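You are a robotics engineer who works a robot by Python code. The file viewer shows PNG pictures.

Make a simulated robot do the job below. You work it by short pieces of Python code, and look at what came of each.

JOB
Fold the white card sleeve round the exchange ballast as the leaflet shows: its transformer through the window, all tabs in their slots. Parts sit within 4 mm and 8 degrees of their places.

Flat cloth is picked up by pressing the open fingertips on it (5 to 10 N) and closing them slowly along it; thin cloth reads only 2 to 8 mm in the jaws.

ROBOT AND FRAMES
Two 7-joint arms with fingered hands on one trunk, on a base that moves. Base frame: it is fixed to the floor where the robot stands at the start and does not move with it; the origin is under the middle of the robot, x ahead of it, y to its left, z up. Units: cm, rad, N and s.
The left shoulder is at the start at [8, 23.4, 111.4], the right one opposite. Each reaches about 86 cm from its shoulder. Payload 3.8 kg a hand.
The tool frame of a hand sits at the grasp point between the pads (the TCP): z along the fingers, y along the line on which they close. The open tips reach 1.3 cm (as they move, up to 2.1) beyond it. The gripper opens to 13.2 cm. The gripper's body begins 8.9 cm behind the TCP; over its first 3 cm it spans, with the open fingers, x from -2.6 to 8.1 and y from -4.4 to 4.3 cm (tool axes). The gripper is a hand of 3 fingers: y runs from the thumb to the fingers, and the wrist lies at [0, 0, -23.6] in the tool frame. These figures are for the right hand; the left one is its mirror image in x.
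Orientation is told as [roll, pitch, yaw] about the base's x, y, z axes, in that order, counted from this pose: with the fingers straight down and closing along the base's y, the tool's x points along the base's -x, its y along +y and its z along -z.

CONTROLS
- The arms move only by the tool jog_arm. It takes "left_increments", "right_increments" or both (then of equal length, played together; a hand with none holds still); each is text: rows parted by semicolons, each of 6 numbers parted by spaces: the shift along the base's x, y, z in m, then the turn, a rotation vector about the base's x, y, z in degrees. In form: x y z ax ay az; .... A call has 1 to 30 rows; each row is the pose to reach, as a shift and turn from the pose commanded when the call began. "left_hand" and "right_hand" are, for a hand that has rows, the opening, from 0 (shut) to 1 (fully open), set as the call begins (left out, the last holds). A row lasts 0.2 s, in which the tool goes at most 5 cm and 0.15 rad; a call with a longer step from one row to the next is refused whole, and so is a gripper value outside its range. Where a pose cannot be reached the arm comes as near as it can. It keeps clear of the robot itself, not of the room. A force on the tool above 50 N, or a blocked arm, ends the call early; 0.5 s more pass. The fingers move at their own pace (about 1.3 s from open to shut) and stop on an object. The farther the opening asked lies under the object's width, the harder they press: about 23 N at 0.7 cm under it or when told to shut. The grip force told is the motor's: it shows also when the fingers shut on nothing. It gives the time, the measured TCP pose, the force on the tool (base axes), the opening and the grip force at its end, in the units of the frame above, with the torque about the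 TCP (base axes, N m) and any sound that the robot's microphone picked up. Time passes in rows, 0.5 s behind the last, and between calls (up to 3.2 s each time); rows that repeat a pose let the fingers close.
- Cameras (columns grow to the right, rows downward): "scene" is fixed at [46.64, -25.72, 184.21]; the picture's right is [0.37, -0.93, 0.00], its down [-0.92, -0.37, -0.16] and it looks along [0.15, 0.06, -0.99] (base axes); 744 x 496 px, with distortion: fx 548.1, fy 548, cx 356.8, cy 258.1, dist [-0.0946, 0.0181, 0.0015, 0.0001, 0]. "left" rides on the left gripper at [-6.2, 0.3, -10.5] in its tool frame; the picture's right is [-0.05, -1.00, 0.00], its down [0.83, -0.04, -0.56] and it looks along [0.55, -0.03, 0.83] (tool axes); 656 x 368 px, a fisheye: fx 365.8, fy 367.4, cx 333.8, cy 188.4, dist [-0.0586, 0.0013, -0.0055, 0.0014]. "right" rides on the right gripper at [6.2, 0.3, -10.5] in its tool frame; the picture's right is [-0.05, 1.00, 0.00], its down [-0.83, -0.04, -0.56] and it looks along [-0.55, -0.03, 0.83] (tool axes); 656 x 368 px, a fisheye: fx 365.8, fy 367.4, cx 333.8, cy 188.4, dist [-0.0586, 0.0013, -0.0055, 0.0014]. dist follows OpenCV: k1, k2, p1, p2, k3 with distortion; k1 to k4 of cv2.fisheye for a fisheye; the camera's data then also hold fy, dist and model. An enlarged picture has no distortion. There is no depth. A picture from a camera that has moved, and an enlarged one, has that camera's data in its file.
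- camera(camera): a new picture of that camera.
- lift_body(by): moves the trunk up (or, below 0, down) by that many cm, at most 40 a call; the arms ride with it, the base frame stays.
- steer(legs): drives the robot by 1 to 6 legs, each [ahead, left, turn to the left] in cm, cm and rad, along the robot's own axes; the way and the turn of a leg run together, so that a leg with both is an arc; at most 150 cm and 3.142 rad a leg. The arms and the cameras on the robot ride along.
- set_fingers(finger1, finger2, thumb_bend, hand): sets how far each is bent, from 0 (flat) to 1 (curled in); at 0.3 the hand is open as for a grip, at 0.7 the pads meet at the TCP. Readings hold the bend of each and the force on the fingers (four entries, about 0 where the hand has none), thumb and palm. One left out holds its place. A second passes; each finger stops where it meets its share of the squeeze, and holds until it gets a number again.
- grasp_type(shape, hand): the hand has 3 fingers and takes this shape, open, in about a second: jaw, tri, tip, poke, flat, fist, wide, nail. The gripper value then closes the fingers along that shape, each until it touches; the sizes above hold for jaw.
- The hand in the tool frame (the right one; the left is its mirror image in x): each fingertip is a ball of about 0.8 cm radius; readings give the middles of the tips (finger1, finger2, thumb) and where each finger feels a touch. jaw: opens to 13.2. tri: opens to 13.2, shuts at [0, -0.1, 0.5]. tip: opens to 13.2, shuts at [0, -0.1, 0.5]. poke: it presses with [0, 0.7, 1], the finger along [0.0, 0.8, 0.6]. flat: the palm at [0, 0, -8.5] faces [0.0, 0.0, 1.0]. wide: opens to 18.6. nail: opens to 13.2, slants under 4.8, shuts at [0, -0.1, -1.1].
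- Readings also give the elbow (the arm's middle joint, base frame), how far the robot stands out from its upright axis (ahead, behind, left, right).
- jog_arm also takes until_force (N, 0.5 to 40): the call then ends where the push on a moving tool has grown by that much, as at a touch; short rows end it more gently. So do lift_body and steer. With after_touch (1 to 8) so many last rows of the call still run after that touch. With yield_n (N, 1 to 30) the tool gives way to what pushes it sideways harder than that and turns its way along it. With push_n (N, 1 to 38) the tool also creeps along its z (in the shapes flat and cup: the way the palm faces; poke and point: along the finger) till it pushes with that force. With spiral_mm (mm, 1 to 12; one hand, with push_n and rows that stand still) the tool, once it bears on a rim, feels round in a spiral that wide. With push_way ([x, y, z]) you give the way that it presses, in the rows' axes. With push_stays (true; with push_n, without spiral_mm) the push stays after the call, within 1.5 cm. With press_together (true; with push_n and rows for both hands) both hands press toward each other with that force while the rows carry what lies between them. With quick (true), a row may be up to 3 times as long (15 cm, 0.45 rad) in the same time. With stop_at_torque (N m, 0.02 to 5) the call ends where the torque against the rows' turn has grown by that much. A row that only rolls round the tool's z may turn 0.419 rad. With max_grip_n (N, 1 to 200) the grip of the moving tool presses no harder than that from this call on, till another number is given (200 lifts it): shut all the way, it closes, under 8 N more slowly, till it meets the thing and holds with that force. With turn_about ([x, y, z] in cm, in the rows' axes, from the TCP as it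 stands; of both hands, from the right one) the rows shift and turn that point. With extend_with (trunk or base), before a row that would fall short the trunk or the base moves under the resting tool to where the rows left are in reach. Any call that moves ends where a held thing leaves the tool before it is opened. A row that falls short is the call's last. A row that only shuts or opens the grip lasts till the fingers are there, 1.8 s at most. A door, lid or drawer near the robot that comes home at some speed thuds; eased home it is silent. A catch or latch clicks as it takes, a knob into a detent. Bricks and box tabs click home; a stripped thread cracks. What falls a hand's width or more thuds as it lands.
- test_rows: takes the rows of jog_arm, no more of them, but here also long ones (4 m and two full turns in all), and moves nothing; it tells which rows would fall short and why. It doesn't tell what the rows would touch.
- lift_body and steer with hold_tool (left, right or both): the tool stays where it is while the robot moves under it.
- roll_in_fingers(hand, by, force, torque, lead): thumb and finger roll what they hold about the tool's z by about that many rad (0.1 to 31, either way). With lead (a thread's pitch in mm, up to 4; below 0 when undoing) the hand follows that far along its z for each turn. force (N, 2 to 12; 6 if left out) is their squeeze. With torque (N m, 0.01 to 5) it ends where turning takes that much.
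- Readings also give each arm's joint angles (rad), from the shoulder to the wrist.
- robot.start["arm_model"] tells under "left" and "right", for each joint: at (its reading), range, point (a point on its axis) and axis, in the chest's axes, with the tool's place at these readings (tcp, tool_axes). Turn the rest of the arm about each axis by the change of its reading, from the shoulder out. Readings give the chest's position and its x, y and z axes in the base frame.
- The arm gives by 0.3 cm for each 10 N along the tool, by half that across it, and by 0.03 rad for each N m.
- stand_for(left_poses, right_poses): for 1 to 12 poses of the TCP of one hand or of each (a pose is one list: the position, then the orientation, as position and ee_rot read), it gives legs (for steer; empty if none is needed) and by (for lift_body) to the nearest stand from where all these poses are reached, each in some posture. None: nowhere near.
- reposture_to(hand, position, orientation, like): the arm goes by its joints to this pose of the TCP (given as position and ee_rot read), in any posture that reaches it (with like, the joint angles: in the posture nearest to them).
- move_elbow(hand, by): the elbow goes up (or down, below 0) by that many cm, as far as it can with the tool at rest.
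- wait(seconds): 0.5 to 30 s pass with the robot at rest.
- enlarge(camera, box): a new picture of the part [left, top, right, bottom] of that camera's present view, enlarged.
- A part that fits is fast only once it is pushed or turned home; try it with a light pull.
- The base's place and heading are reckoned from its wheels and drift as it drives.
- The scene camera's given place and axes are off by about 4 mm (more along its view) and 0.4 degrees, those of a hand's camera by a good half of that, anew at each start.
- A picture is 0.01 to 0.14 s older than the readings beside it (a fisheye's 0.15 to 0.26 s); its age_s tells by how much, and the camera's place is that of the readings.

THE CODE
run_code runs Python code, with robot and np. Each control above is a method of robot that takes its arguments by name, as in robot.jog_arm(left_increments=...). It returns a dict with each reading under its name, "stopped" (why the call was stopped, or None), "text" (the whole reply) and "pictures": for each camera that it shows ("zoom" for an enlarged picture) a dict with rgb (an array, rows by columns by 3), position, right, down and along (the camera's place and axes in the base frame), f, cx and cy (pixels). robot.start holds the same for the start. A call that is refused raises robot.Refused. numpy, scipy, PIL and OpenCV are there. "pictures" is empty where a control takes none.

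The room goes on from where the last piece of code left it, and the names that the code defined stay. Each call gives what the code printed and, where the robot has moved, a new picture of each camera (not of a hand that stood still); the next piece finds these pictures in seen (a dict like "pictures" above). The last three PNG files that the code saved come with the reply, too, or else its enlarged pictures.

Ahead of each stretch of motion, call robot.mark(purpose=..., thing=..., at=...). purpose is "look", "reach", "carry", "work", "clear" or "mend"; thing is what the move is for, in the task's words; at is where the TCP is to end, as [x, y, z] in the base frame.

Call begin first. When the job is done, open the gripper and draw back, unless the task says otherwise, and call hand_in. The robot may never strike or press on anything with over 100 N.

Request:
begin()

```text
The code runs in /workdir/runs/start0.
clock: 0.0
left_position: [43.8, 4.45, 98.73]
left_ee_rot: [0.0, 0.001, 0.002]
left_force: [-0.1, 0.4, 0.3]
left_moment: [-0.01, -0.02, -0.02]
left_finger_gap: 13.17
left_grip_force: 0.1
left_shape: jaw
left_bend: [0.3, 0.3, 0.3]
left_finger forces: [0.0, 0.1, 0.1, 0.0, 0.1, 0.0]
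left_fingertips: [[-1.29, 7.35, 0.55], [1.2, 7.44, 0.48], [0.02, -7.49, 0.41]]
left_joint angles: [2.162, 0.901, -1.312, 1.859, -1.267, 1.597, -0.124]
left_elbow: [37.26, 33.53, 120.67]
right_position: [33.73, -28.21, 114.91]
right_ee_rot: [-0.001, 0.002, 0.001]
right_force: [-0.3, -0.6, -0.8]
right_moment: [-0.01, 0.0, -0.01]
right_finger_gap: 13.21
right_grip_force: 0.1
right_shape: jaw
right_bend: [0.3, 0.3, 0.3]
right_finger forces: [0.1, 0.0, 0.1, 0.1, 0.0, 0.0]
right_fingertips: [[1.16, 7.35, 0.45], [-1.22, 7.44, 0.51], [-0.05, -7.52, 0.4]]
right_joint angles: [0.557, 2.426, 0.372, 1.918, -0.623, 1.653, 2.232]
right_elbow: [9.43, -45.04, 133.8]
trunk travel left (down, up): [-40.0, 8.2]
robot x, y, heading: [0.18, -0.14, 0.002]
stands out: [52.4, 28.0, 39.2, 52.9]
chest position: [3.4, 0.0, 110.02]
chest axes: [[0.9148, 0.0, -0.4039], [0.0, 1.0, 0.0], [0.4039, 0.0, 0.9148]]
at 0 s; pictures: scene, right, left
```

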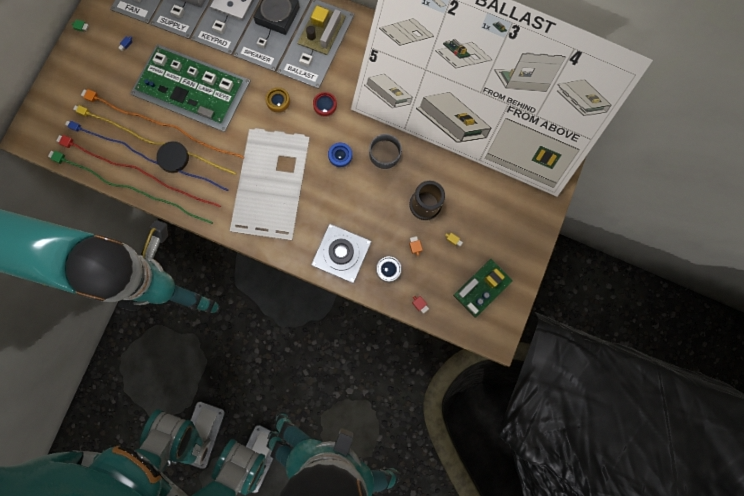

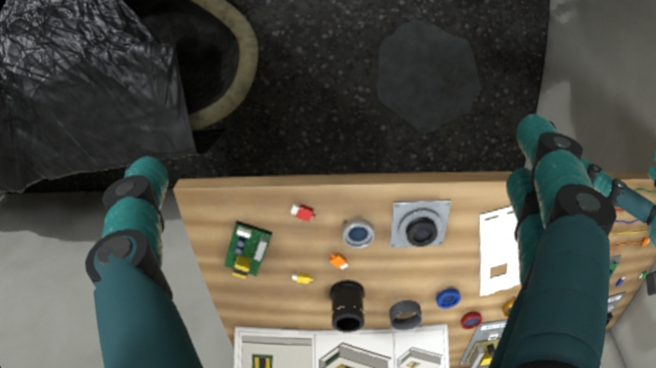

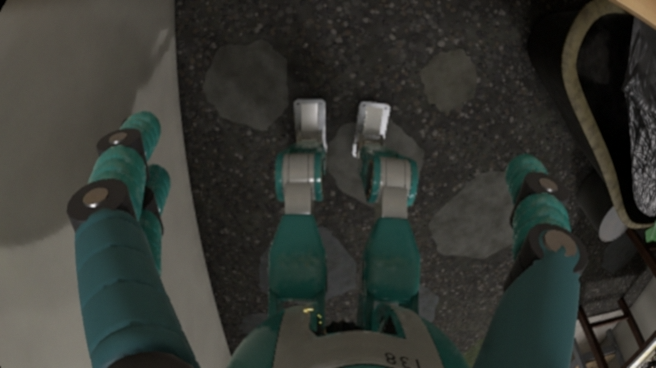

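```python
from PIL import Image
import cv2
def save(rgb,name): Image.fromarray(rgb).save(name)
print(robot.start.keys())
r=robot.enlarge(camera="scene",box=[340,0,660,210]); save(r['pictures']['zoom']['rgb'],'a.png')
print({k:v for k,v in r['pictures']['zoom'].items() if k!='rgb'}, r['pictures']['zoom']['rgb'].shape)
r=robot.enlarge(camera="scene",box=[205,120,335,250]); save(r['pictures']['zoom']['rgb'],'b.png')
r=robot.enlarge(camera="scene",box=[435,245,535,330]); save(r['pictures']['zoom']['rgb'],'c.png')
print(robot.start['arm_model'])
```

```text
dict_keys(['stopped', 'text', 'clock', 'left_position', 'left_ee_rot', 'left_force', 'left_moment', 'left_finger_gap', 'left_grip_force', 'left_shape', 'left_bend', 'left_finger forces', 'left_fingertips', 'left_joint angles', 'left_elbow', 'right_position', 'right_ee_rot', 'right_force', 'right_moment', 'right_finger_gap', 'right_grip_force', 'right_shape', 'right_bend', 'right_finger forces', 'right_fingertips', 'right_joint angles', 'right_elbow', 'trunk travel left (down, up)', 'robot x, y, heading', 'stands out', 'chest position', 'chest axes', 'pictures', 'arm_model'])
{'position': array([ 46.64, -25.72, 184.21]), 'right': array([ 0.3729, -0.9279,  0.    ]), 'down': array([-0.9163, -0.3683, -0.1576]), 'along': array([ 0.1462,  0.0588, -0.9875]), 'f': 1211.6, 'cx': 37.9, 'cy': 604.3, 'age_s': 0.021} (500, 744, 3)
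{'left': {'at': [2.16264, 0.89989, -1.31179, 1.85843, -1.26763, 1.59785, -0.12427], 'range': [[-1.15192, 2.96706], [-0.40143, 2.56563], [-2.56563, 2.56563], [0.03491, 2.51327], [-2.86234, 2.86234], [-2.00713, 2.00713], [-3.00197, 3.00197]], 'point': [[2.0, 17.39, 0.0], [3.69, 23.35, 3.04], [10.32, 27.25, 8.9], [26.7, 33.64, 23.36], [29.88, 24.57, 26.02], [31.96, 4.5, 27.54], [34.18, 4.5, 22.51]], 'axis': [[0.0, -0.9553, -0.2955], [-0.5578, -0.2453, 0.7929], [-0.6851, -0.4032, -0.6067], [0.6592, 0.0113, -0.7519], [-0.1029, 0.9918, -0.0753], [0.9077, 0.1246, 0.4007], [-0.4039, 0.0003, 0.9148]], 'slides': [False, False, False, False, False, False, False], 'tcp': [41.51, 4.5, 5.92], 'tool_axes': [[-0.9148, -0.0007, -0.4039], [-0.0005, 1.0, -0.0006], [0.4039, -0.0003, -0.9148]]}, 'right': {'at': [0.55624, 2.42601, 0.37088, 1.91829, -0.62256, 1.65283, 2.23263], 'range': [[-1.15192, 2.96706], [-0.40143, 2.56563], [-2.56563, 2.56563], [0.03491, 2.51327], [-2.86234, 2.86234], [-2.00713, 2.00713], [-3.00197, 3.00197]], 'point': [[2.0, -17.39, 0.0], [3.08, -24.2, 0.29], [0.39, -30.77, 6.86], [-4.03, -44.91, 24.14], [2.36, -40.56, 30.44], [16.24, -28.17, 38.39], [18.47, -28.17, 33.35]], 'axis': [[0.0, -0.9553, 0.2955], [-0.8493, -0.156, -0.5043], [-0.2783, -0.6796, 0.6788], [-0.726, 0.6115, 0.3146], [0.6861, 0.6124, 0.3928], [-0.5621, 0.7889, -0.2483], [0.4041, 0.0, -0.9147]], 'slides': [False, False, False, False, False, False, False], 'tcp': [25.79, -28.17, 16.77], 'tool_axes': [[-0.9147, 0.0001, -0.4041], [0.0001, 1.0, 0.0001], [0.4041, 0.0, -0.9147]]}}
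at 0 s; pictures: a.png, b.png, c.png
```

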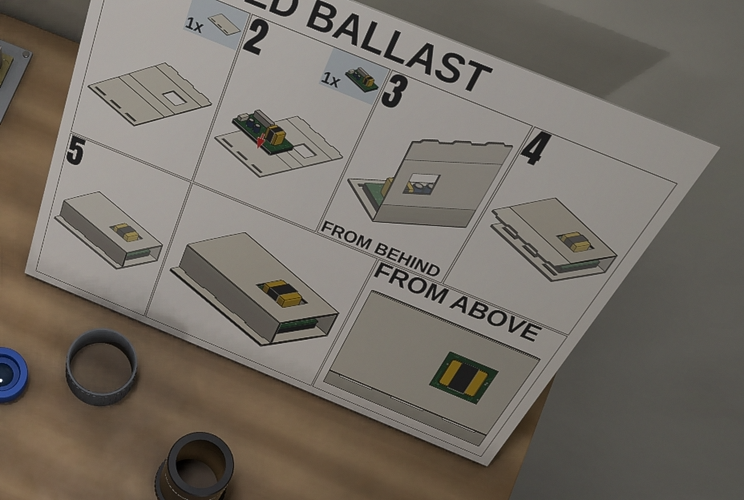

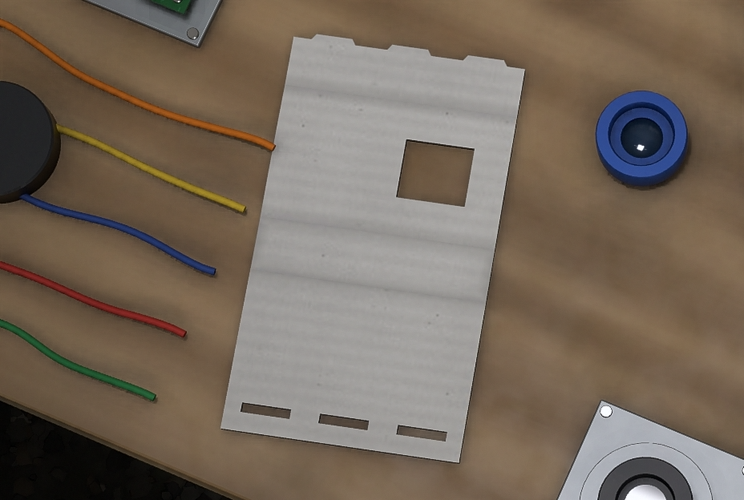

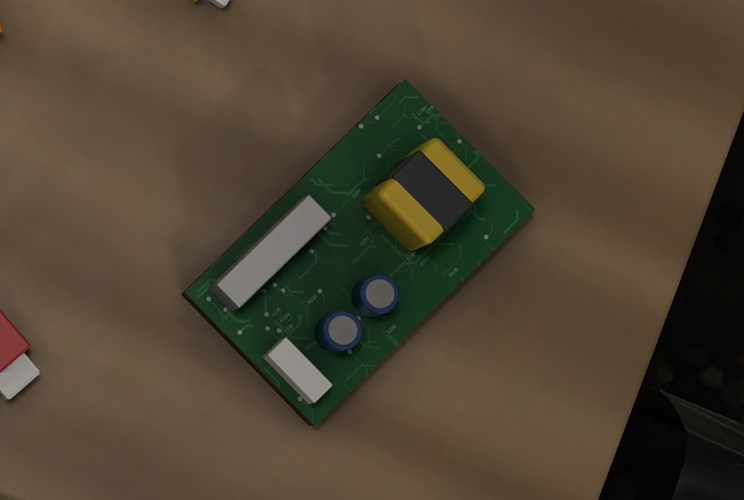

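```python
r=robot.enlarge(camera="scene",box=[365,0,505,95]); save(r['pictures']['zoom']['rgb'],'a.png')
r=robot.enlarge(camera="scene",box=[480,35,625,130]); save(r['pictures']['zoom']['rgb'],'b.png')
r=robot.enlarge(camera="scene",box=[355,55,500,155]); save(r['pictures']['zoom']['rgb'],'c.png')
```

```text
at 0 s; pictures: a.png, b.png, c.png
```

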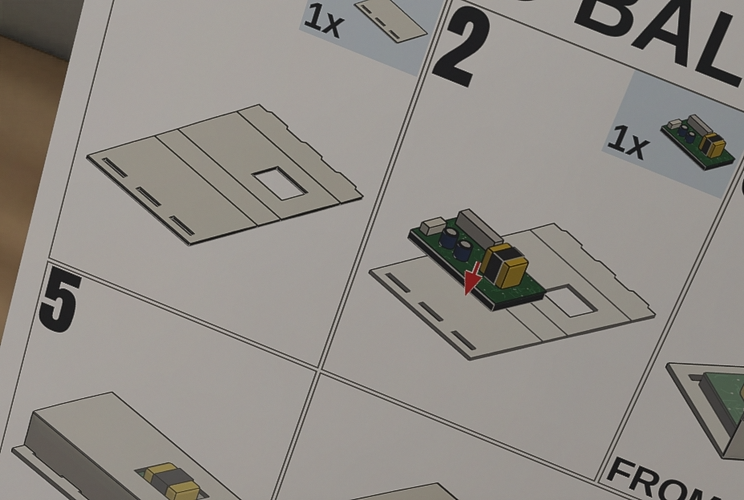

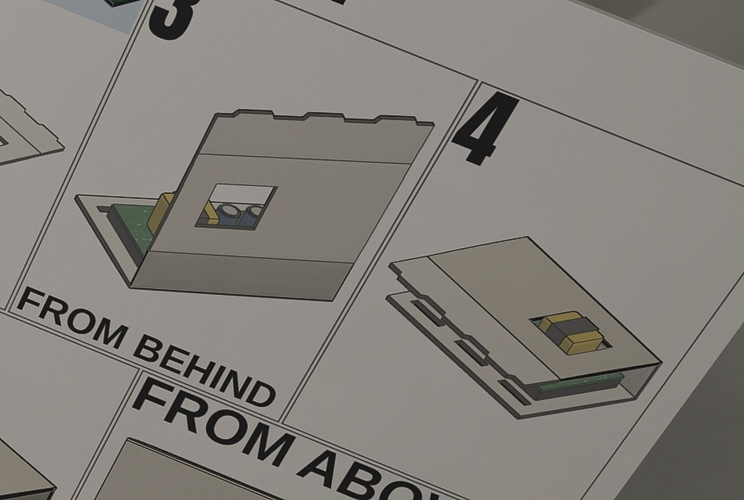

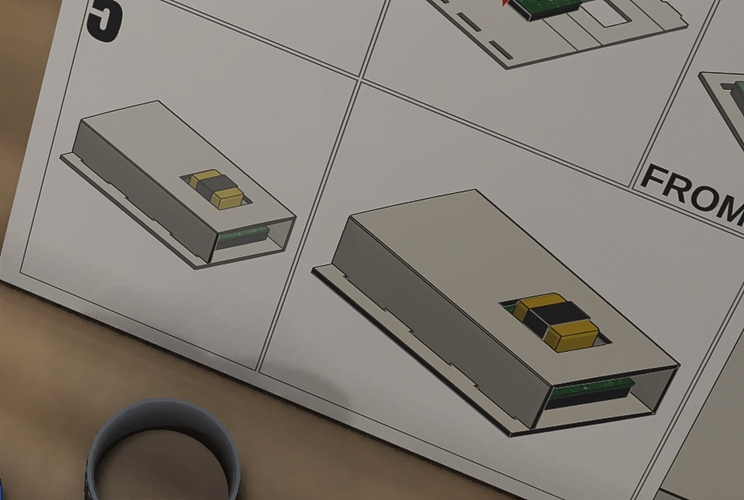

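```python
r=robot.enlarge(camera="scene",box=[475,110,595,195]); save(r['pictures']['zoom']['rgb'],'a.png')
r=robot.enlarge(camera="right",box=[440,190,560,310]); save(r['pictures']['zoom']['rgb'],'b.png'); Zr_s=r['pictures']['zoom']
r=robot.enlarge(camera="right",box=[200,205,310,290]); save(r['pictures']['zoom']['rgb'],'c.png'); Zr_b=r['pictures']['zoom']
print({k:v for k,v in Zr_b.items() if k!='rgb'})
print({k:v for k,v in robot.start['pictures']['right'].items() if k!='rgb'})
```

```text
{'position': array([ 27.46, -27.9 , 125.4 ]), 'right': array([5.170e-02, 9.986e-01, 6.000e-04]), 'down': array([ 0.8301, -0.0433,  0.5559]), 'along': array([ 0.5552, -0.0282, -0.8312]), 'f': 1963.0, 'cx': 783.9, 'cy': -12.9, 'age_s': 0.172}
{'position': array([ 27.46, -27.9 , 125.4 ]), 'right': array([5.170e-02, 9.986e-01, 6.000e-04]), 'down': array([ 0.8301, -0.0433,  0.5559]), 'along': array([ 0.5552, -0.0282, -0.8312]), 'f': 365.8, 'cx': 333.8, 'cy': 188.4, 'fy': 367.4, 'dist': array([-0.0586,  0.0013, -0.0055,  0.0014]), 'model': 'fisheye', 'age_s': 0.172}
at 0 s; pictures: a.png, b.png, c.png
```

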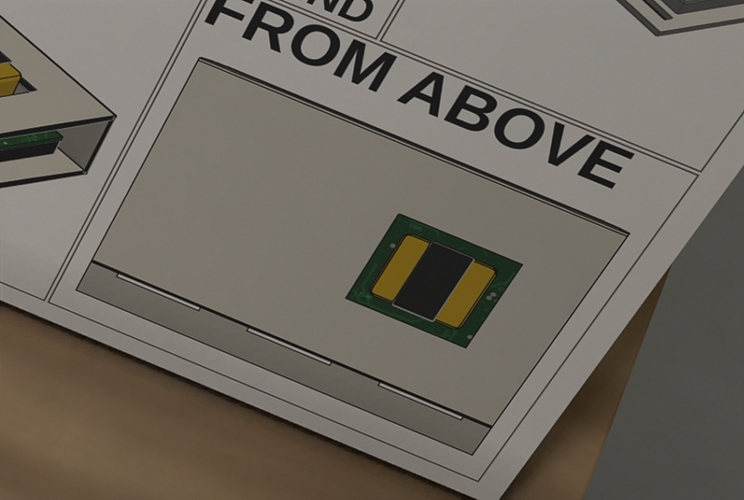

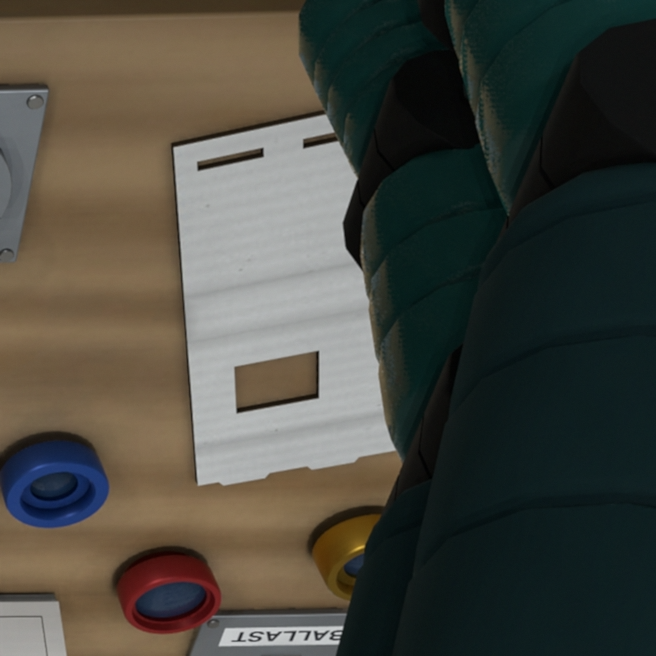

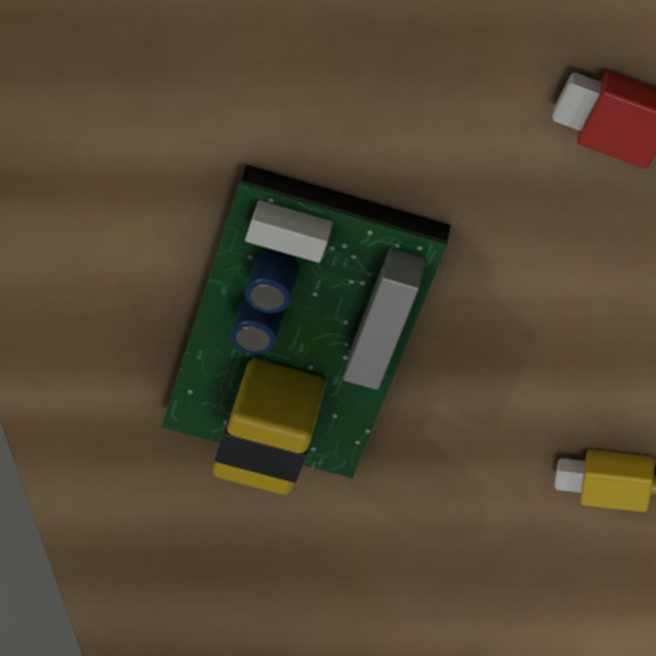

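```python
def ray(P,u,v):
    if 'dist' in P and P.get('dist') is not None:
        K=np.array([[P['f'],0,P['cx']],[0,P.get('fy',P['f']),P['cy']],[0,0,1.]])
        pt=np.array([[[u,v]]],float)
        if P.get('model')=='fisheye':
            x,y=cv2.fisheye.undistortPoints(pt,K,np.array(P['dist'],float))[0,0]
        else:
            x,y=cv2.undistortPoints(pt,K,np.array(P['dist'],float))[0,0]
    else:
        x=(u-P['cx'])/P['f']; y=(v-P['cy'])/P['f']
    d=x*np.array(P['right'])+y*np.array(P['down'])+np.array(P['along'])
    return np.array(P['position'],float), d/np.linalg.norm(d)
def onz(P,u,v,z):
    o,d=ray(P,u,v); return o+d*(z-o[2])/d[2]
def tri(*obs):
    A=np.zeros((3,3));b=np.zeros(3);rs=[]
    for P,u,v in obs:
        o,d=ray(P,u,v); M=np.eye(3)-np.outer(d,d); A+=M;b+=M@o; rs.append((o,M))
    p=np.linalg.solve(A,b)
    return p,[round(float(np.linalg.norm(M@(p-o))),2) for o,M in rs]
def proj(P,X):
    X=np.atleast_2d(np.array(X,float))-np.array(P['position'])
    c=np.stack([X@np.array(P['right']),X@np.array(P['down']),X@np.array(P['along'])],1)
    if 'dist' in P and P.get('dist') is not None:
        K=np.array([[P['f'],0,P['cx']],[0,P.get('fy',P['f']),P['cy']],[0,0,1.]])
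        if P.get('model')=='fisheye':
            return cv2.fisheye.projectPoints(c[None],np.zeros(3),np.zeros(3),K,np.array(P['dist'],float))[0][0]
        return cv2.projectPoints(c,np.zeros(3),np.zeros(3),K,np.array(P['dist'],float))[0][:,0]
    return np.stack([P['f']*c[:,0]/c[:,2]+P['cx'],P['f']*c[:,1]/c[:,2]+P['cy']],1)
def zoom(cam,box,name=None):
    Z=robot.enlarge(camera=cam,box=[int(b) for b in box])['pictures']['zoom']
    if name: save(Z['rgb'],name)
    return Z
np.set_printoptions(precision=2,suppress=True)
Zs=zoom('scene',[205,120,335,250]); Zb=zoom('scene',[435,245,535,330])
for n,a,b in [('near right',(459,462),(173,147)),('far right',(525,69),(197,485)),('win near right',(465,206),(235,367)),('win near left',(397,197),(319,351)),('win far right',(474,149),(237,412)),('win far left',(406,140),(319,396))]:
    print(n,tri((Zs,*a),(Zr_s,*b)))
for n,a,b in [('far left',(405,79),(353,477)),('far right',(535,211),(162,427)),('near right',(316,425),(242,180)),('near left',(186,293),(447,241)),('cap1',(380,294),(254,338)),('cap2',(342,330),(267,296))]:
    print(n,tri((Zb,*a),(Zr_b,*b)))
```

```text
near right (array([60.04, -7.69, 85.41]), [0.18, 0.18])
far right (array([79.71, -2.95, 85.32]), [0.21, 0.21])
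win near right (array([72.01, -2.93, 85.4 ]), [0.17, 0.17])
win near left (array([71.19,  0.35, 85.42]), [0.19, 0.19])
win far right (array([74.92, -2.19, 85.32]), [0.19, 0.19])
win far left (array([74.11,  1.12, 85.29]), [0.21, 0.21])
far left (array([ 70.29, -42.63,  85.9 ]), [0.0, 0.0])
far right (array([ 67.88, -47.71,  85.98]), [0.05, 0.05])
near right (array([ 59.17, -43.67,  85.82]), [0.07, 0.07])
near left (array([ 61.47, -38.59,  85.89]), [0.02, 0.02])
cap1 (array([ 63.45, -43.9 ,  87.19]), [0.05, 0.05])
cap2 (array([ 61.98, -43.22,  87.2 ]), [0.02, 0.02])
at 0 s; pictures: 011_zoom.png, 012_zoom.png
```

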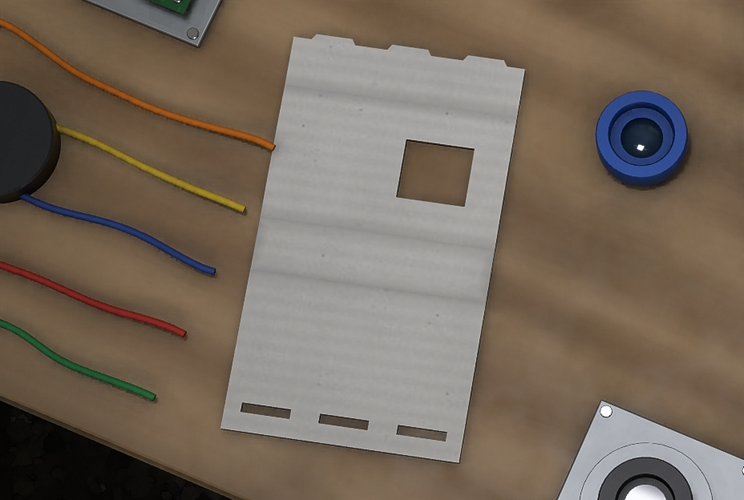

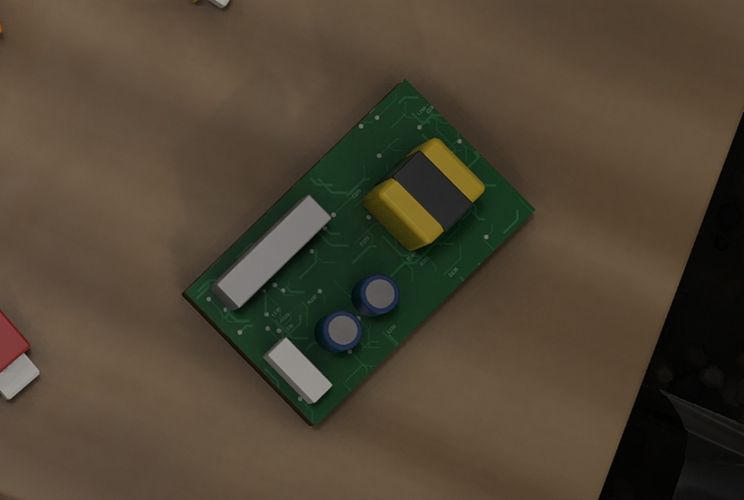

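```python
def rect(P,o,ex,ey,xr,yr,s=40):
    # image: columns along ex, rows along -ey ... origin o
    xs=np.arange(xr[0],xr[1],1/s); ys=np.arange(yr[1],yr[0],-1/s)
    X,Y=np.meshgrid(xs,ys)
    pts=np.array(o)+X[...,None]*np.array(ex)+Y[...,None]*np.array(ey)
    uv=proj(P,pts.reshape(-1,3)).reshape(X.shape+(2,)).astype(np.float32)
    im=cv2.remap(P['rgb'],uv[...,0],uv[...,1],cv2.INTER_CUBIC)
    return im
def grid(im,xr,yr,s=40,step=1):
    im=im.copy()
    for x in np.arange(np.ceil(xr[0]),xr[1],step):
        c=int(round((x-xr[0])*s)); cv2.line(im,(c,0),(c,8),(255,0,0),1); cv2.putText(im,'%g'%x,(c+2,20),0,0.4,(255,255,0),1)
    for y in np.arange(np.ceil(yr[0]),yr[1],step):
        r=int(round((yr[1]-y)*s)); cv2.line(im,(0,r),(8,r),(255,0,0),1); cv2.putText(im,'%g'%y,(10,r+4),0,0.4,(255,255,0),1)
    return im
zc=85.3
pts={'NR':(459,462),'NL':(221,428),'FR':(525,69),'FL':(293,37),'wNR':(465,206),'wNL':(397,197),'wFR':(474,149),'wFL':(406,140),
's1a':(242,403),'s1b':(291,409),'s1c':(290,419),'s1d':(240,412),'s3a':(398,425),'s3b':(447,432),'s3c':(446,441),'s3d':(397,435)}
W={k:onz(Zs,*v,zc) for k,v in pts.items()}
eL=(W['FR']-W['NR']+W['FL']-W['NL']); eL/=np.linalg.norm(eL); eW=np.cross([0,0,1],eL)
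print(eL,np.degrees(np.arctan2(eL[1],eL[0])))
O=(W['NR']+W['NL'])/2; print(O)
for k,p in W.items(): print(k,p,round((p-O)@eL,2),round((p-O)@eW,2))
im=rect(Zs,O,-eW,eL,(-8,8),(-1,22)); 
g=im.astype(float).mean(2)
prof=g[:,40*3:40*8].mean(1)
for i in range(0,len(prof),4): print(round(22-i/40,1),round(prof[i],1),end=' | ')
save(grid(im,(-8,8),(-1,22)),'a.png')
for n,a,b in [('tr far left',(436,138),(292,492)),('tr far right',(486,188),(214,474)),('blk far left',(417,152),(298,481)),('blk near left',(391,179),(305,455)),('blk near right',(443,231),(226,434)),('blk far right',(471,204),(217,460)),('hs near L',(217,283),(420,289)),('hs near R',(238,308),(384,281)),('hs far L',(309,196),(378,388)),('hs far R',(332,218),(345,382)),('con a',(285,338),(320,261)),('con b',(332,385),(247,240))]:
    print(n,tri((Zb,*a),(Zr_b,*b)))
```

```text
[ 0.97  0.24 -0.  ] 13.648202960483138
[58.6 -1.8 85.3]
NR [59.98 -7.5  85.3 ] -0.0 -5.86
NL [57.22  3.9  85.3 ] 0.0 5.86
FR [79.65 -2.75 85.3 ] 20.23 -5.89
FL [76.86  8.69 85.3 ] 20.23 5.89
wNR [71.97 -2.74 85.3 ] 12.77 -4.07
wNL [71.14  0.56 85.3 ] 12.75 -0.66
wFR [74.85 -2.01 85.3 ] 15.74 -4.04
wFL [74.02  1.31 85.3 ] 15.72 -0.61
s1a [58.73  3.45 85.3 ] 1.37 5.08
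s1b [59.35  1.12 85.3 ] 1.42 2.66
s1c [58.88  0.96 85.3 ] 0.92 2.62
s1d [58.29  3.36 85.3 ] 0.92 5.09
s3a [60.56 -4.03 85.3 ] 1.38 -2.63
s3b [61.13 -6.38 85.3 ] 1.38 -5.05
s3c [60.7  -6.51 85.3 ] 0.93 -5.07
s3d [60.09 -4.18 85.3 ] 0.89 -2.67
22.0 91.2 | 21.9 92.1 | 21.8 93.4 | 21.7 94.6 | 21.6 95.7 | 21.5 96.7 | 21.4 97.6 | 21.3 98.2 | 21.2 98.7 | 21.1 98.6 | 21.0 97.9 | 20.9 96.8 | 20.8 94.8 | 20.7 93.3 | 20.6 91.2 | 20.5 133.8 | 20.4 131.4 | 20.3 134.1 | 20.2 166.2 | 20.1 164.4 | 20.0 163.4 | 19.9 161.8 | 19.8 160.1 | 19.7 158.8 | 19.6 158.8 | 19.5 160.8 | 19.4 162.7 | 19.3 163.1 | 19.2 162.2 | 19.1 160.6 | 19.0 158.8 | 18.9 158.9 | 18.8 160.0 | 18.7 161.6 | 18.6 163.2 | 18.5 163.9 | 18.4 163.1 | 18.3 160.7 | 18.2 157.2 | 18.1 153.5 | 18.0 151.1 | 17.9 149.9 | 17.8 147.8 | 17.7 143.3 | 17.6 145.7 | 17.5 148.5 | 17.4 151.5 | 17.3 156.4 | 17.2 161.6 | 17.1 164.8 | 17.0 164.1 | 16.9 162.2 | 16.8 161.0 | 16.7 160.6 | 16.6 161.6 | 16.5 163.6 | 16.4 165.5 | 16.3 165.4 | 16.2 164.3 | 16.1 162.5 | 16.0 161.1 | 15.9 161.0 | 15.8 162.1 | 15.7 163.5 | 15.6 165.1 | 15.5 165.3 | 15.4 163.4 | 15.3 161.3 | 15.2 160.3 | 15.1 160.5 | 15.0 161.4 | 14.9 163.1 | 14.8 164.4 | 14.7 163.5 | 14.6 162.0 | 14.5 160.4 | 14.4 159.3 | 14.3 159.9 | 14.2 161.6 | 14.1 162.7 | 14.0 162.8 | 13.9 162.8 | 13.8 160.8 | 13.7 159.3 | 13.6 158.3 | 13.5 159.2 | 13.4 161.0 | 13.3 162.7 | 13.2 162.9 | 13.1 161.7 | 13.0 159.9 | 12.9 157.8 | 12.8 157.9 | 12.7 159.0 | 12.6 161.0 | 12.5 162.3 | 12.4 162.3 | 12.3 160.7 | 12.2 158.8 | 12.1 157.7 | 12.0 157.8 | 11.9 158.8 | 11.8 160.7 | 11.7 161.7 | 11.6 161.7 | 11.5 160.2 | 11.4 157.2 | 11.3 153.0 | 11.2 150.4 | 11.1 148.8 | 11.0 147.3 | 10.9 145.0 | 10.8 141.4 | 10.7 146.2 | 10.6 148.9 | 10.5 150.7 | 10.4 152.6 | 10.3 154.3 | 10.2 157.1 | 10.1 159.0 | 10.0 160.7 | 9.9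 160.8 | 9.8 160.0 | 9.7 158.9 | 9.6 157.4 | 9.5 156.7 | 9.4 157.1 | 9.3 158.7 | 9.2 160.6 | 9.1 161.2 | 9.0 159.6 | 8.9 157.7 | 8.8 156.7 | 8.7 156.1 | 8.6 154.6 | 8.5 153.7 | 8.4 152.1 | 8.3 148.5 | 8.2 144.1 | 8.1 139.1 | 8.0 141.5 | 7.9 145.9 | 7.8 149.2 | 7.7 151.0 | 7.6 152.4 | 7.5 153.3 | 7.4 154.1 | 7.3 155.6 | 7.2 157.4 | 7.1 158.0 | 7.0 158.3 | 6.9 156.5 | 6.8 154.6 | 6.7 154.0 | 6.6 154.4 | 6.5 156.0 | 6.4 158.0 | 6.3 159.1 | 6.2 158.5 | 6.1 157.5 | 6.0 155.4 | 5.9 154.6 | 5.8 155.7 | 5.7 157.5 | 5.6 158.8 | 5.5 158.8 | 5.4 158.4 | 5.3 156.4 | 5.2 154.6 | 5.1 154.2 | 5.0 155.5 | 4.9 157.0 | 4.8 158.4 | 4.7 158.8 | 4.6 157.7 | 4.5 155.5 | 4.4 154.0 | 4.3 154.1 | 4.2 155.2 | 4.1 157.5 | 4.0 158.2 | 3.9 157.8 | 3.8 156.0 | 3.7 154.4 | 3.6 153.1 | 3.5 153.4 | 3.4 154.4 | 3.3 155.6 | 3.2 156.7 | 3.1 156.0 | 3.0 154.0 | 2.9 152.1 | 2.8 150.9 | 2.7 151.7 | 2.6 153.3 | 2.5 155.1 | 2.4 155.5 | 2.3 154.3 | 2.2 152.4 | 2.1 150.9 | 2.0 150.8 | 1.9 152.0 | 1.8 154.0 | 1.7 155.0 | 1.6 155.1 | 1.5 159.5 | 1.4 86.7 | 1.3 94.2 | 1.2 91.3 | 1.1 93.6 | 1.0 87.0 | 0.9 159.9 | 0.8 153.5 | 0.7 152.4 | 0.6 150.4 | 0.5 149.4 | 0.4 149.9 | 0.3 151.7 | 0.2 153.7 | 0.1 153.4 | 0.0 119.9 | -0.1 83.0 | -0.2 84.9 | -0.3 91.1 | -0.4 94.3 | -0.5 96.5 | -0.6 98.3 | -0.7 99.4 | -0.8 100.0 | -0.9 100.0 | tr far left (array([ 68.42, -43.67,  88.09]), [0.07, 0.07])
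tr far right (array([ 67.52, -45.61,  88.16]), [0.05, 0.05])
blk far left (array([ 67.73, -43.28,  88.33]), [0.03, 0.03])
blk near left (array([ 66.64, -42.83,  88.42]), [0.01, 0.01])
blk near right (array([ 65.74, -44.81,  88.41]), [0.02, 0.02])
blk far right (array([ 66.86, -45.34,  88.27]), [0.03, 0.03])
hs near L (array([ 61.9 , -39.18,  87.24]), [0.03, 0.03])
hs near R (array([ 61.39, -40.01,  87.45]), [0.03, 0.03])
hs far L (array([ 65.47, -40.89,  87.19]), [0.02, 0.02])
hs far R (array([ 65.08, -41.72,  87.31]), [0.05, 0.05])
con a (array([ 61.16, -41.75,  86.84]), [0.02, 0.02])
con b (array([ 60.36, -43.54,  86.81]), [0.05, 0.05])
at 0 s; pictures: a.png
```

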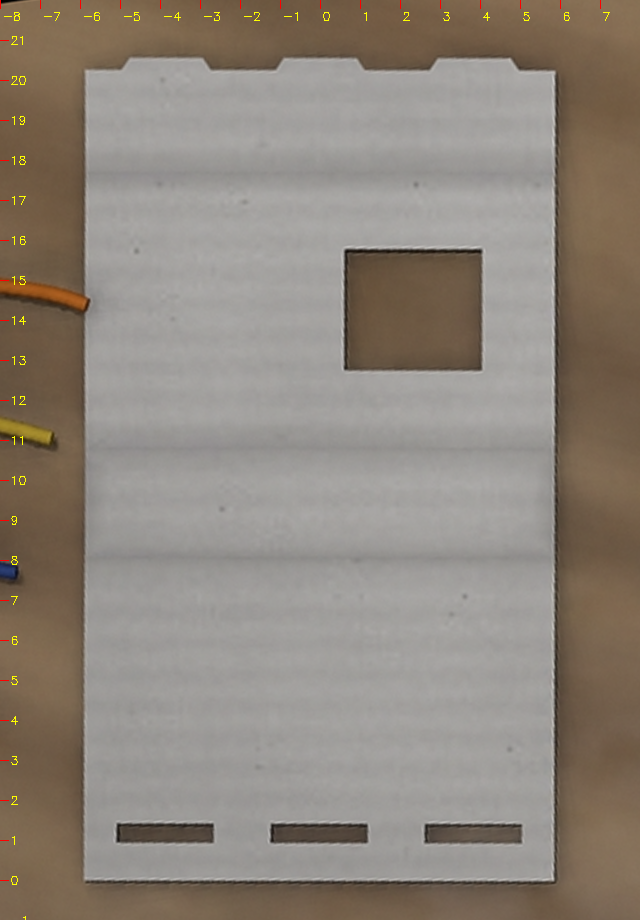

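```python
S0=robot.start['pictures']['scene']
for n,uv,z in [('table NL',(0,147),85.2),('table NR',(511,365),85.2),('table mid',(250,252),85.2),('wall floor',(110,320),0),('wall floor2',(55,450),0),('bin rim',(428,400),0),('bin rim hi',(428,400),40),('bag',(505,440),60),('foot L',(208,405),5),('foot R',(262,428),5),('blue lens',(340,154),86.5),('red lens',(324,103),86.5),('yellow lens',(277,99),86.5),('plate',(341,252),86),('ring',(385,150),87),('tube',(428,198),90),('pcb corner',(228,131),85.7),('ballast plate',(317,86),85.5),('leaflet BL',(352,108),85.2),('leaflet BR',(555,194),85.2),('puck',(172,156),87),('orange end',(243,156),85.4),('yellow end',(236,173),85.4),('blue end',(228,190),85.4),('red end',(220,206),85.4),('green end',(212,221),85.4)]:
    p=onz(S0,*uv,z); print(n,p,'L,W',round((p-O)@eL,1),round((p-O)@eW,1))
zoom('left',[60,95,200,235],'a.png'); zoom('left',[470,135,610,275],'b.png'); zoom('scene',[120,240,240,330],'c.png');
```

```text
table NL [55.7  54.12 85.2 ] L,W 10.4 55.0
table NR [ 53.61 -52.7   85.2 ] L,W -16.9 -48.3
table mid [55.03 -1.17 85.2 ] L,W -3.3 1.5
wall floor [22.74 55.4   0.  ] L,W -21.3 64.1
wall floor2 [-23.98  54.76   0.  ] L,W -66.9 74.5
bin rim [ 38.78 -54.12   0.  ] L,W -31.6 -46.2
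bin rim hi [ 40.49 -47.96  40.  ] L,W -28.5 -40.6
bag [ 39.45 -63.96  60.  ] L,W -33.3 -55.9
foot L [10.98 11.52  5.  ] L,W -43.1 24.2
foot R [11.02 -7.45  5.  ] L,W -47.6 5.7
blue lens [78.23 -9.63 86.5 ] L,W 17.2 -12.2
red lens [86.6  -2.91 86.5 ] L,W 26.9 -7.7
yellow lens [84.06  5.79 86.5 ] L,W 26.5 1.4
plate [ 61.15 -16.79  86.  ] L,W -1.1 -15.2
ring [ 81.93 -17.2   87.  ] L,W 19.0 -20.5
tube [ 75.35 -27.81  90.  ] L,W 10.1 -29.2
pcb corner [74.9  12.19 85.7 ] L,W 19.1 9.7
ballast plate [89.8  -0.04 85.5 ] L,W 30.7 -5.6
leaflet BL [88.18 -8.02 85.2 ] L,W 27.3 -13.0
leaflet BR [ 86.69 -50.01  85.2 ] L,W 15.9 -53.5
puck [66.14 19.56 87.  ] L,W 12.4 19.0
orange end [71.43  7.52 85.4 ] L,W 14.7 6.0
yellow end [67.87  7.38 85.4 ] L,W 11.2 6.7
blue end [64.28  7.42 85.4 ] L,W 7.7 7.6
red end [60.9   7.54 85.4 ] L,W 4.4 8.5
green end [57.72  7.76 85.4 ] L,W 1.4 9.5
at 0 s; pictures: a.png, b.png, c.png
```

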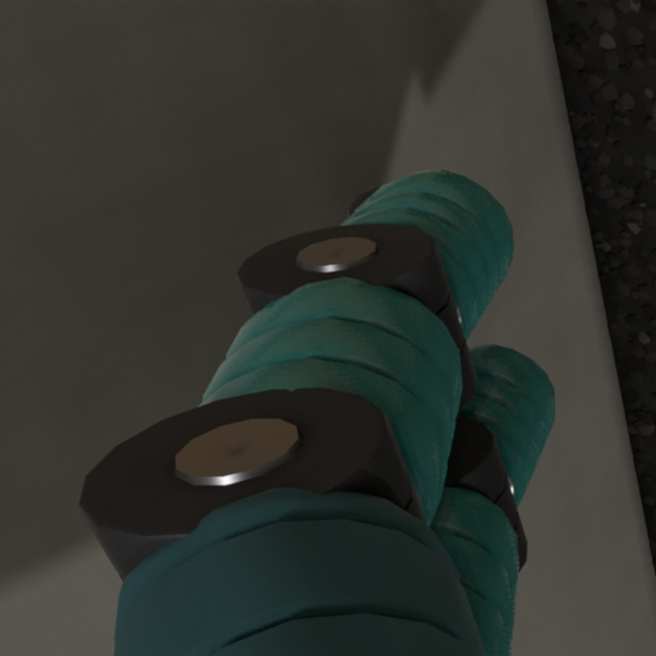

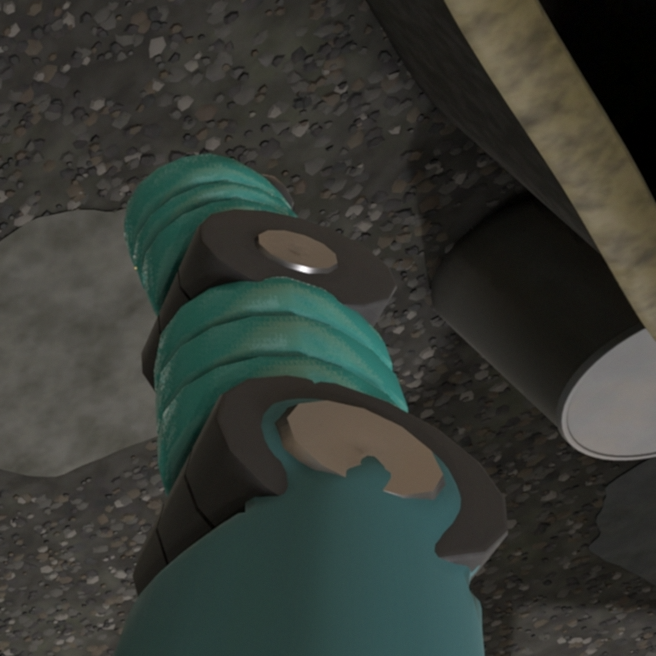

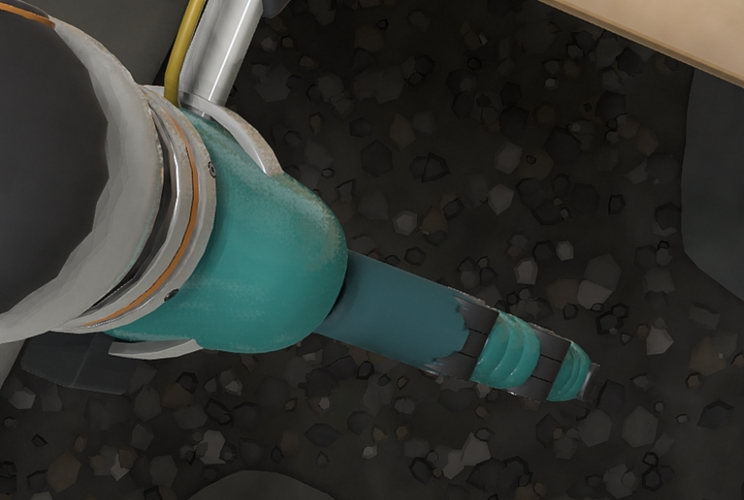

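```python
from scipy.spatial.transform import Rotation as Rot
from scipy.optimize import least_squares
R0=np.diag([-1.,1,-1])
def R_of(rpy): return Rot.from_euler('xyz',rpy).as_matrix()@R0
def rpy_of(R): return Rot.from_matrix(R@R0).as_euler('xyz')
def Rv(ax,deg): ax=np.array(ax,float); return Rot.from_rotvec(ax/np.linalg.norm(ax)*np.radians(deg)).as_matrix()
AM=robot.start['arm_model']; ez=np.array([0,0,1.])
def fk(side,q,cp,cA):
    m=AM[side]; R=np.eye(3); t=np.zeros(3); pts=[]
    for i in range(7):
        a=np.array(m['axis'][i]);p=np.array(m['point'][i]); pts.append(R@p+t)
        Ri=Rot.from_rotvec(a/np.linalg.norm(a)*(q[i]-m['at'][i])).as_matrix()
        t=t+R@(p-Ri@p); R=R@Ri
    C=np.array(cA).T
    return C@(R@np.array(m['tcp'])+t)+cp, C@R@np.array(m['tool_axes']).T, [C@p+cp for p in pts]
st=robot.start; cp0=np.array(st['chest position']); cA0=st['chest axes']
for s in ['left','right']:
    p,R,pts=fk(s,st[s+'_joint angles'],cp0,cA0); print(p,rpy_of(R),np.array(pts))
def ik(side,p,R,q0,cp,cA=cA0,w=0.02):
    rg=np.array(AM[side]['range'])
    def f(q):
        pp,RR,_=fk(side,q,cp,cA)
        return np.r_[(pp-p),Rot.from_matrix(RR@R.T).as_rotvec()*30,w*(q-q0)*10]
    s=least_squares(f,np.clip(q0,rg[:,0]+.06,rg[:,1]-.06),bounds=(rg[:,0]+.05,rg[:,1]-.05))
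    return s.x,np.linalg.norm(s.fun[:6])
def Ryaw(deg): return Rv(ez,deg)@R0
def LWZ(L,W_,Z): return O+L*eL+W_*eW+np.array([0,0,Z])
yawS=13.65
def tiltS(R,deg): return Rv(-eW,deg)@R   # +deg: same sense as the fold (far end goes up and over)
print(Rv(-eW,90)@eL)
Rleft=np.stack([np.cross(eL,-eW*np.cos(.61)-ez*np.sin(.61)),eL,-eW*np.cos(.61)-ez*np.sin(.61)],1); print(Rleft)
for dx in [12,16,20]:
  cp=cp0+[dx,0,0]; print('dx',dx)
  for seqname,seq in [('A',[('ballast',[66.7,-44,88],Ryaw(-24.7+90)),('place',LWZ(4.6,-2.3,2.7),Ryaw(yawS-90+90)),('strip',LWZ(14.25,-5,0),Ryaw(yawS)),('strip45',LWZ(12.4,-5,4.4),tiltS(Ryaw(yawS),45))]),
        ('B',[('ballast',[66.7,-44,88],Ryaw(-24.7+180)),('place',LWZ(4.6,-2.3,2.7),Ryaw(yawS+90)),('strip',LWZ(14.25,-5,0),Ryaw(yawS+180)),('strip50',LWZ(12.,-5,4.7),tiltS(Ryaw(yawS+180),50)),('pinch',LWZ(12.2,0,7.1),tiltS(Ryaw(yawS+90),-30)),('v',LWZ(8.1,0,8.2),tiltS(Ryaw(yawS+90),0)),('35',LWZ(5,0,7.2),tiltS(Ryaw(yawS+90),35)),('70',LWZ(2.9,0,4.6),tiltS(Ryaw(yawS+90),70))]),
        ('C',[('ballast',[66.7,-44,88],Ryaw(-24.7)),('place',LWZ(4.6,-2.3,2.7),Ryaw(yawS-90)),('pinch',LWZ(12.2,0,7.1),tiltS(Ryaw(yawS-90),-30)),('70',LWZ(2.9,0,4.6),tiltS(Ryaw(yawS-90),70))])]:
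    q=np.array(st['right_joint angles'])
    for n,p,R in seq:
        q,e=ik('right',np.array(p,float),R,q,cp); print(' ',seqname,n,q,round(e,2),fk('right',q,cp,cA0)[2][3])
  q,e=ik('left',LWZ(-3,3.8,1),Rleft,np.array(st['left_joint angles']),cp); print('  left',q,e,fk('left',q,cp,cA0)[2][3])
```

```text
[43.76  4.53 98.65] [-0.  0.  0.] [[  5.23  17.39 109.21]
 [  8.    23.35 111.31]
 [ 16.43  27.26 113.99]
 [ 37.25  33.68 120.59]
 [ 41.24  24.61 121.74]
 [ 43.77   4.54 122.28]
 [ 43.77   4.54 116.78]]
[ 33.77 -28.15 114.99] [-0. -0.  0.] [[  5.23 -17.39 109.21]
 [  6.34 -24.2  109.04]
 [  6.53 -30.77 116.14]
 [  9.45 -44.91 133.73]
 [ 17.83 -40.55 136.93]
 [ 33.73 -28.15 138.63]
 [ 33.74 -28.15 133.12]]
[0. 0. 1.]
[[-0.14  0.97  0.19]
 [ 0.56  0.24 -0.8 ]
 [-0.82 -0.   -0.57]]
dx 12
  A ballast [-0.74  2.52  0.65  1.22 -0.8   1.13  0.5 ] 0.01 [ 38.87 -43.64 122.59]
  A place [-1.08  2.52  1.57  1.97 -1.41  1.09  2.5 ] 14.14 [ 40.36 -43.87 118.53]
  A strip [-1.1   2.52  1.51  1.82 -1.42  0.97  2.34] 18.95 [ 40.4  -44.03 117.97]
  A strip45 [-1.1   2.52  1.46  2.05 -2.29  0.78  2.95] 9.68 [ 40.4  -44.07 117.85]
  B ballast [ 1.26  1.33 -0.61  1.4  -1.7   1.74 -0.82] 0.01 [ 37.85 -50.45 107.02]
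  B place [ 1.6   0.53 -0.78  1.55 -1.92  1.96  0.96] 0.0 [ 50.76 -27.91 101.35]
  B strip [ 1.76  0.45 -0.95  0.99 -1.9   1.72 -0.96] 0.01 [ 51.97 -23.64 105.42]
  B strip50 [ 1.36  0.73 -0.86  2.03 -2.69  1.49 -0.49] 0.0 [ 46.8  -35.98  96.99]
  B pinch [ 2.16  0.12 -1.98  0.21 -0.72  1.96  0.28] 4.43 [ 49.71 -10.53 112.65]
  B v [ 2.44  0.6  -1.96  1.33 -0.93  1.23  0.77] 0.01 [ 49.16 -22.78 125.52]
  B 35 [ 2.35  0.84 -1.81  2.1  -2.    1.09  1.7 ] 0.01 [ 48.64 -30.88 124.47]
  B 70 [ 2.5   0.37 -2.37  2.34 -2.81  1.55  2.78] 0.02 [ 48.54 -16.01 124.92]
  C ballast [-0.74  2.52  0.65  1.22 -0.8   1.13  2.07] 0.01 [ 38.87 -43.65 122.58]
  C place [-0.61  2.52  0.74  1.84 -0.46  0.62  2.95] 22.3 [ 38.04 -42.95 124.95]
  C pinch [-0.74  2.52  0.98  1.59 -0.49  1.09  2.95] 32.89 [ 39.03 -43.03 123.22]
  C 70 [-1.1   2.52  1.27  2.43  0.07 -1.08  1.97] 10.39 [ 40.36 -44.3  117.33]
  left [ 1.7   1.27 -1.59  2.25 -2.03  0.25 -1.31] 0.006575471116886884 [ 42.7   46.65 111.15]
dx 16
  A ballast [-0.56  2.42  0.5   1.45 -0.85  1.06  0.57] 0.01 [ 39.79 -45.53 124.6 ]
  A place [-1.07  2.52  1.57  2.04 -1.41  1.11  2.57] 12.66 [ 44.34 -43.8  118.78]
  A strip [-1.1   2.52  1.51  1.87 -1.43  1.    2.4 ] 16.98 [ 44.4  -44.02 118.  ]
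  A strip45 [-1.1   2.52  1.49  2.12 -2.26  0.86  2.95] 8.57 [ 44.4  -44.04 117.93]
  B ballast [ 1.1   1.43 -0.5   1.58 -1.65  1.72 -0.75] 0.01 [ 38.35 -52.57 107.44]
  B place [ 1.58  0.58 -0.82  1.73 -1.85  1.96  1.1 ] 0.0 [ 54.45 -29.42 101.17]
  B strip [ 1.71  0.54 -0.98  1.26 -1.85  1.74 -0.79] 0.01 [ 55.67 -26.84 104.65]
  B strip50 [ 1.39  0.78 -0.94  2.17 -2.69  1.56 -0.36] 0.0 [ 50.87 -37.03  98.21]
  B pinch [ 2.2   0.1  -2.26  0.26 -0.42  1.96  0.3 ] 1.48 [ 53.51 -10.15 113.23]
  B v [ 2.7   0.51 -2.31  1.52 -0.59  0.98  0.67] 0.01 [ 49.1  -19.35 131.75]
  B 35 [ 2.57  0.77 -2.    2.22 -2.    0.97  1.92] 0.01 [ 50.39 -27.76 129.78]
  B 70 [ 2.37  0.4  -2.24  2.44 -2.81  1.75  2.67] 0.01 [ 54.21 -17.73 121.62]
  C ballast [-0.49  2.51  0.33  1.45 -0.7   0.99  2.06] 0.0 [ 40.58 -43.58 126.18]
  C place [-0.51  2.52  0.64  1.95 -0.41  0.56  2.95] 21.74 [ 41.14 -42.82 126.35]
  C pinch [-0.69  2.52  0.9   1.65 -0.44  1.08  2.95] 31.65 [ 42.63 -42.92 124.06]
  C 70 [-1.1   2.52  1.25  2.46  0.05 -1.09  1.98] 10.66 [ 44.35 -44.32 117.28]
  left [ 1.55  1.3  -1.46  2.38 -2.26  0.36 -1.12] 0.005028624271268779 [ 45.16  48.06 108.89]
dx 20
  A ballast [-0.39  2.31  0.4   1.65 -0.97  1.04  0.67] 0.01 [ 40.32 -47.91 125.16]
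  A place [-1.05  2.52  1.57  2.12 -1.42  1.13  2.65] 11.42 [ 48.3  -43.73 119.06]
  A strip [-1.1   2.52  1.52  1.94 -1.44  1.03  2.46] 15.19 [ 48.4  -44.01 118.02]
  A strip45 [-1.1   2.52  1.52  2.19 -2.23  0.93  2.95] 8.04 [ 48.4  -44.02 118.02]
  B ballast [-0.45  2.27  0.5   1.64 -1.03  1.09 -0.87] 0.01 [ 39.95 -48.76 124.16]
  B place [-1.05  2.52  1.57  2.12 -1.42  1.13  1.08] 11.42 [ 48.3  -43.73 119.06]
  B strip [-1.1   2.52  1.52  1.94 -1.44  1.03 -0.68] 15.18 [ 48.4  -44.02 118.02]
  B strip50 [-1.1   2.52  1.44  2.3  -2.53  0.97  0.1 ] 7.21 [ 48.4  -44.1  117.78]
  B pinch [-1.01  2.52  1.57  1.85 -0.96  1.33  0.82] 22.62 [ 48.17 -43.49 119.96]
  B v [-0.92  2.52  1.57  2.06 -1.29  1.14  1.03] 13.8 [ 47.85 -43.1  121.49]
  B 35 [-1.    2.52  1.57  2.4  -2.05  1.08  1.55] 8.66 [ 48.14 -43.44 120.17]
  B 70 [-1.1   2.52  1.39  2.46 -2.81  1.07  1.84] 12.56 [ 48.39 -44.14 117.66]
  C ballast [-0.32  2.4   0.24  1.65 -0.84  0.96  2.17] 0.0 [ 41.13 -46.01 127.01]
  C place [-0.42  2.52  0.54  2.07 -0.36  0.5   2.95] 21.33 [ 44.12 -42.72 127.68]
  C pinch [-0.62  2.52  0.83  1.73 -0.39  1.05  2.95] 30.58 [ 46.12 -42.82 124.99]
  C 70 [-1.1   2.52  1.23  2.46  0.04 -1.05  1.99] 12.09 [ 48.34 -44.35 117.23]
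  left [ 0.55  0.43 -0.21  2.46 -2.1   1.5  -1.91] 0.30452112136940906 [34.39 35.23 79.69]
at 0 s; pictures: none, as the robot has not moved
```

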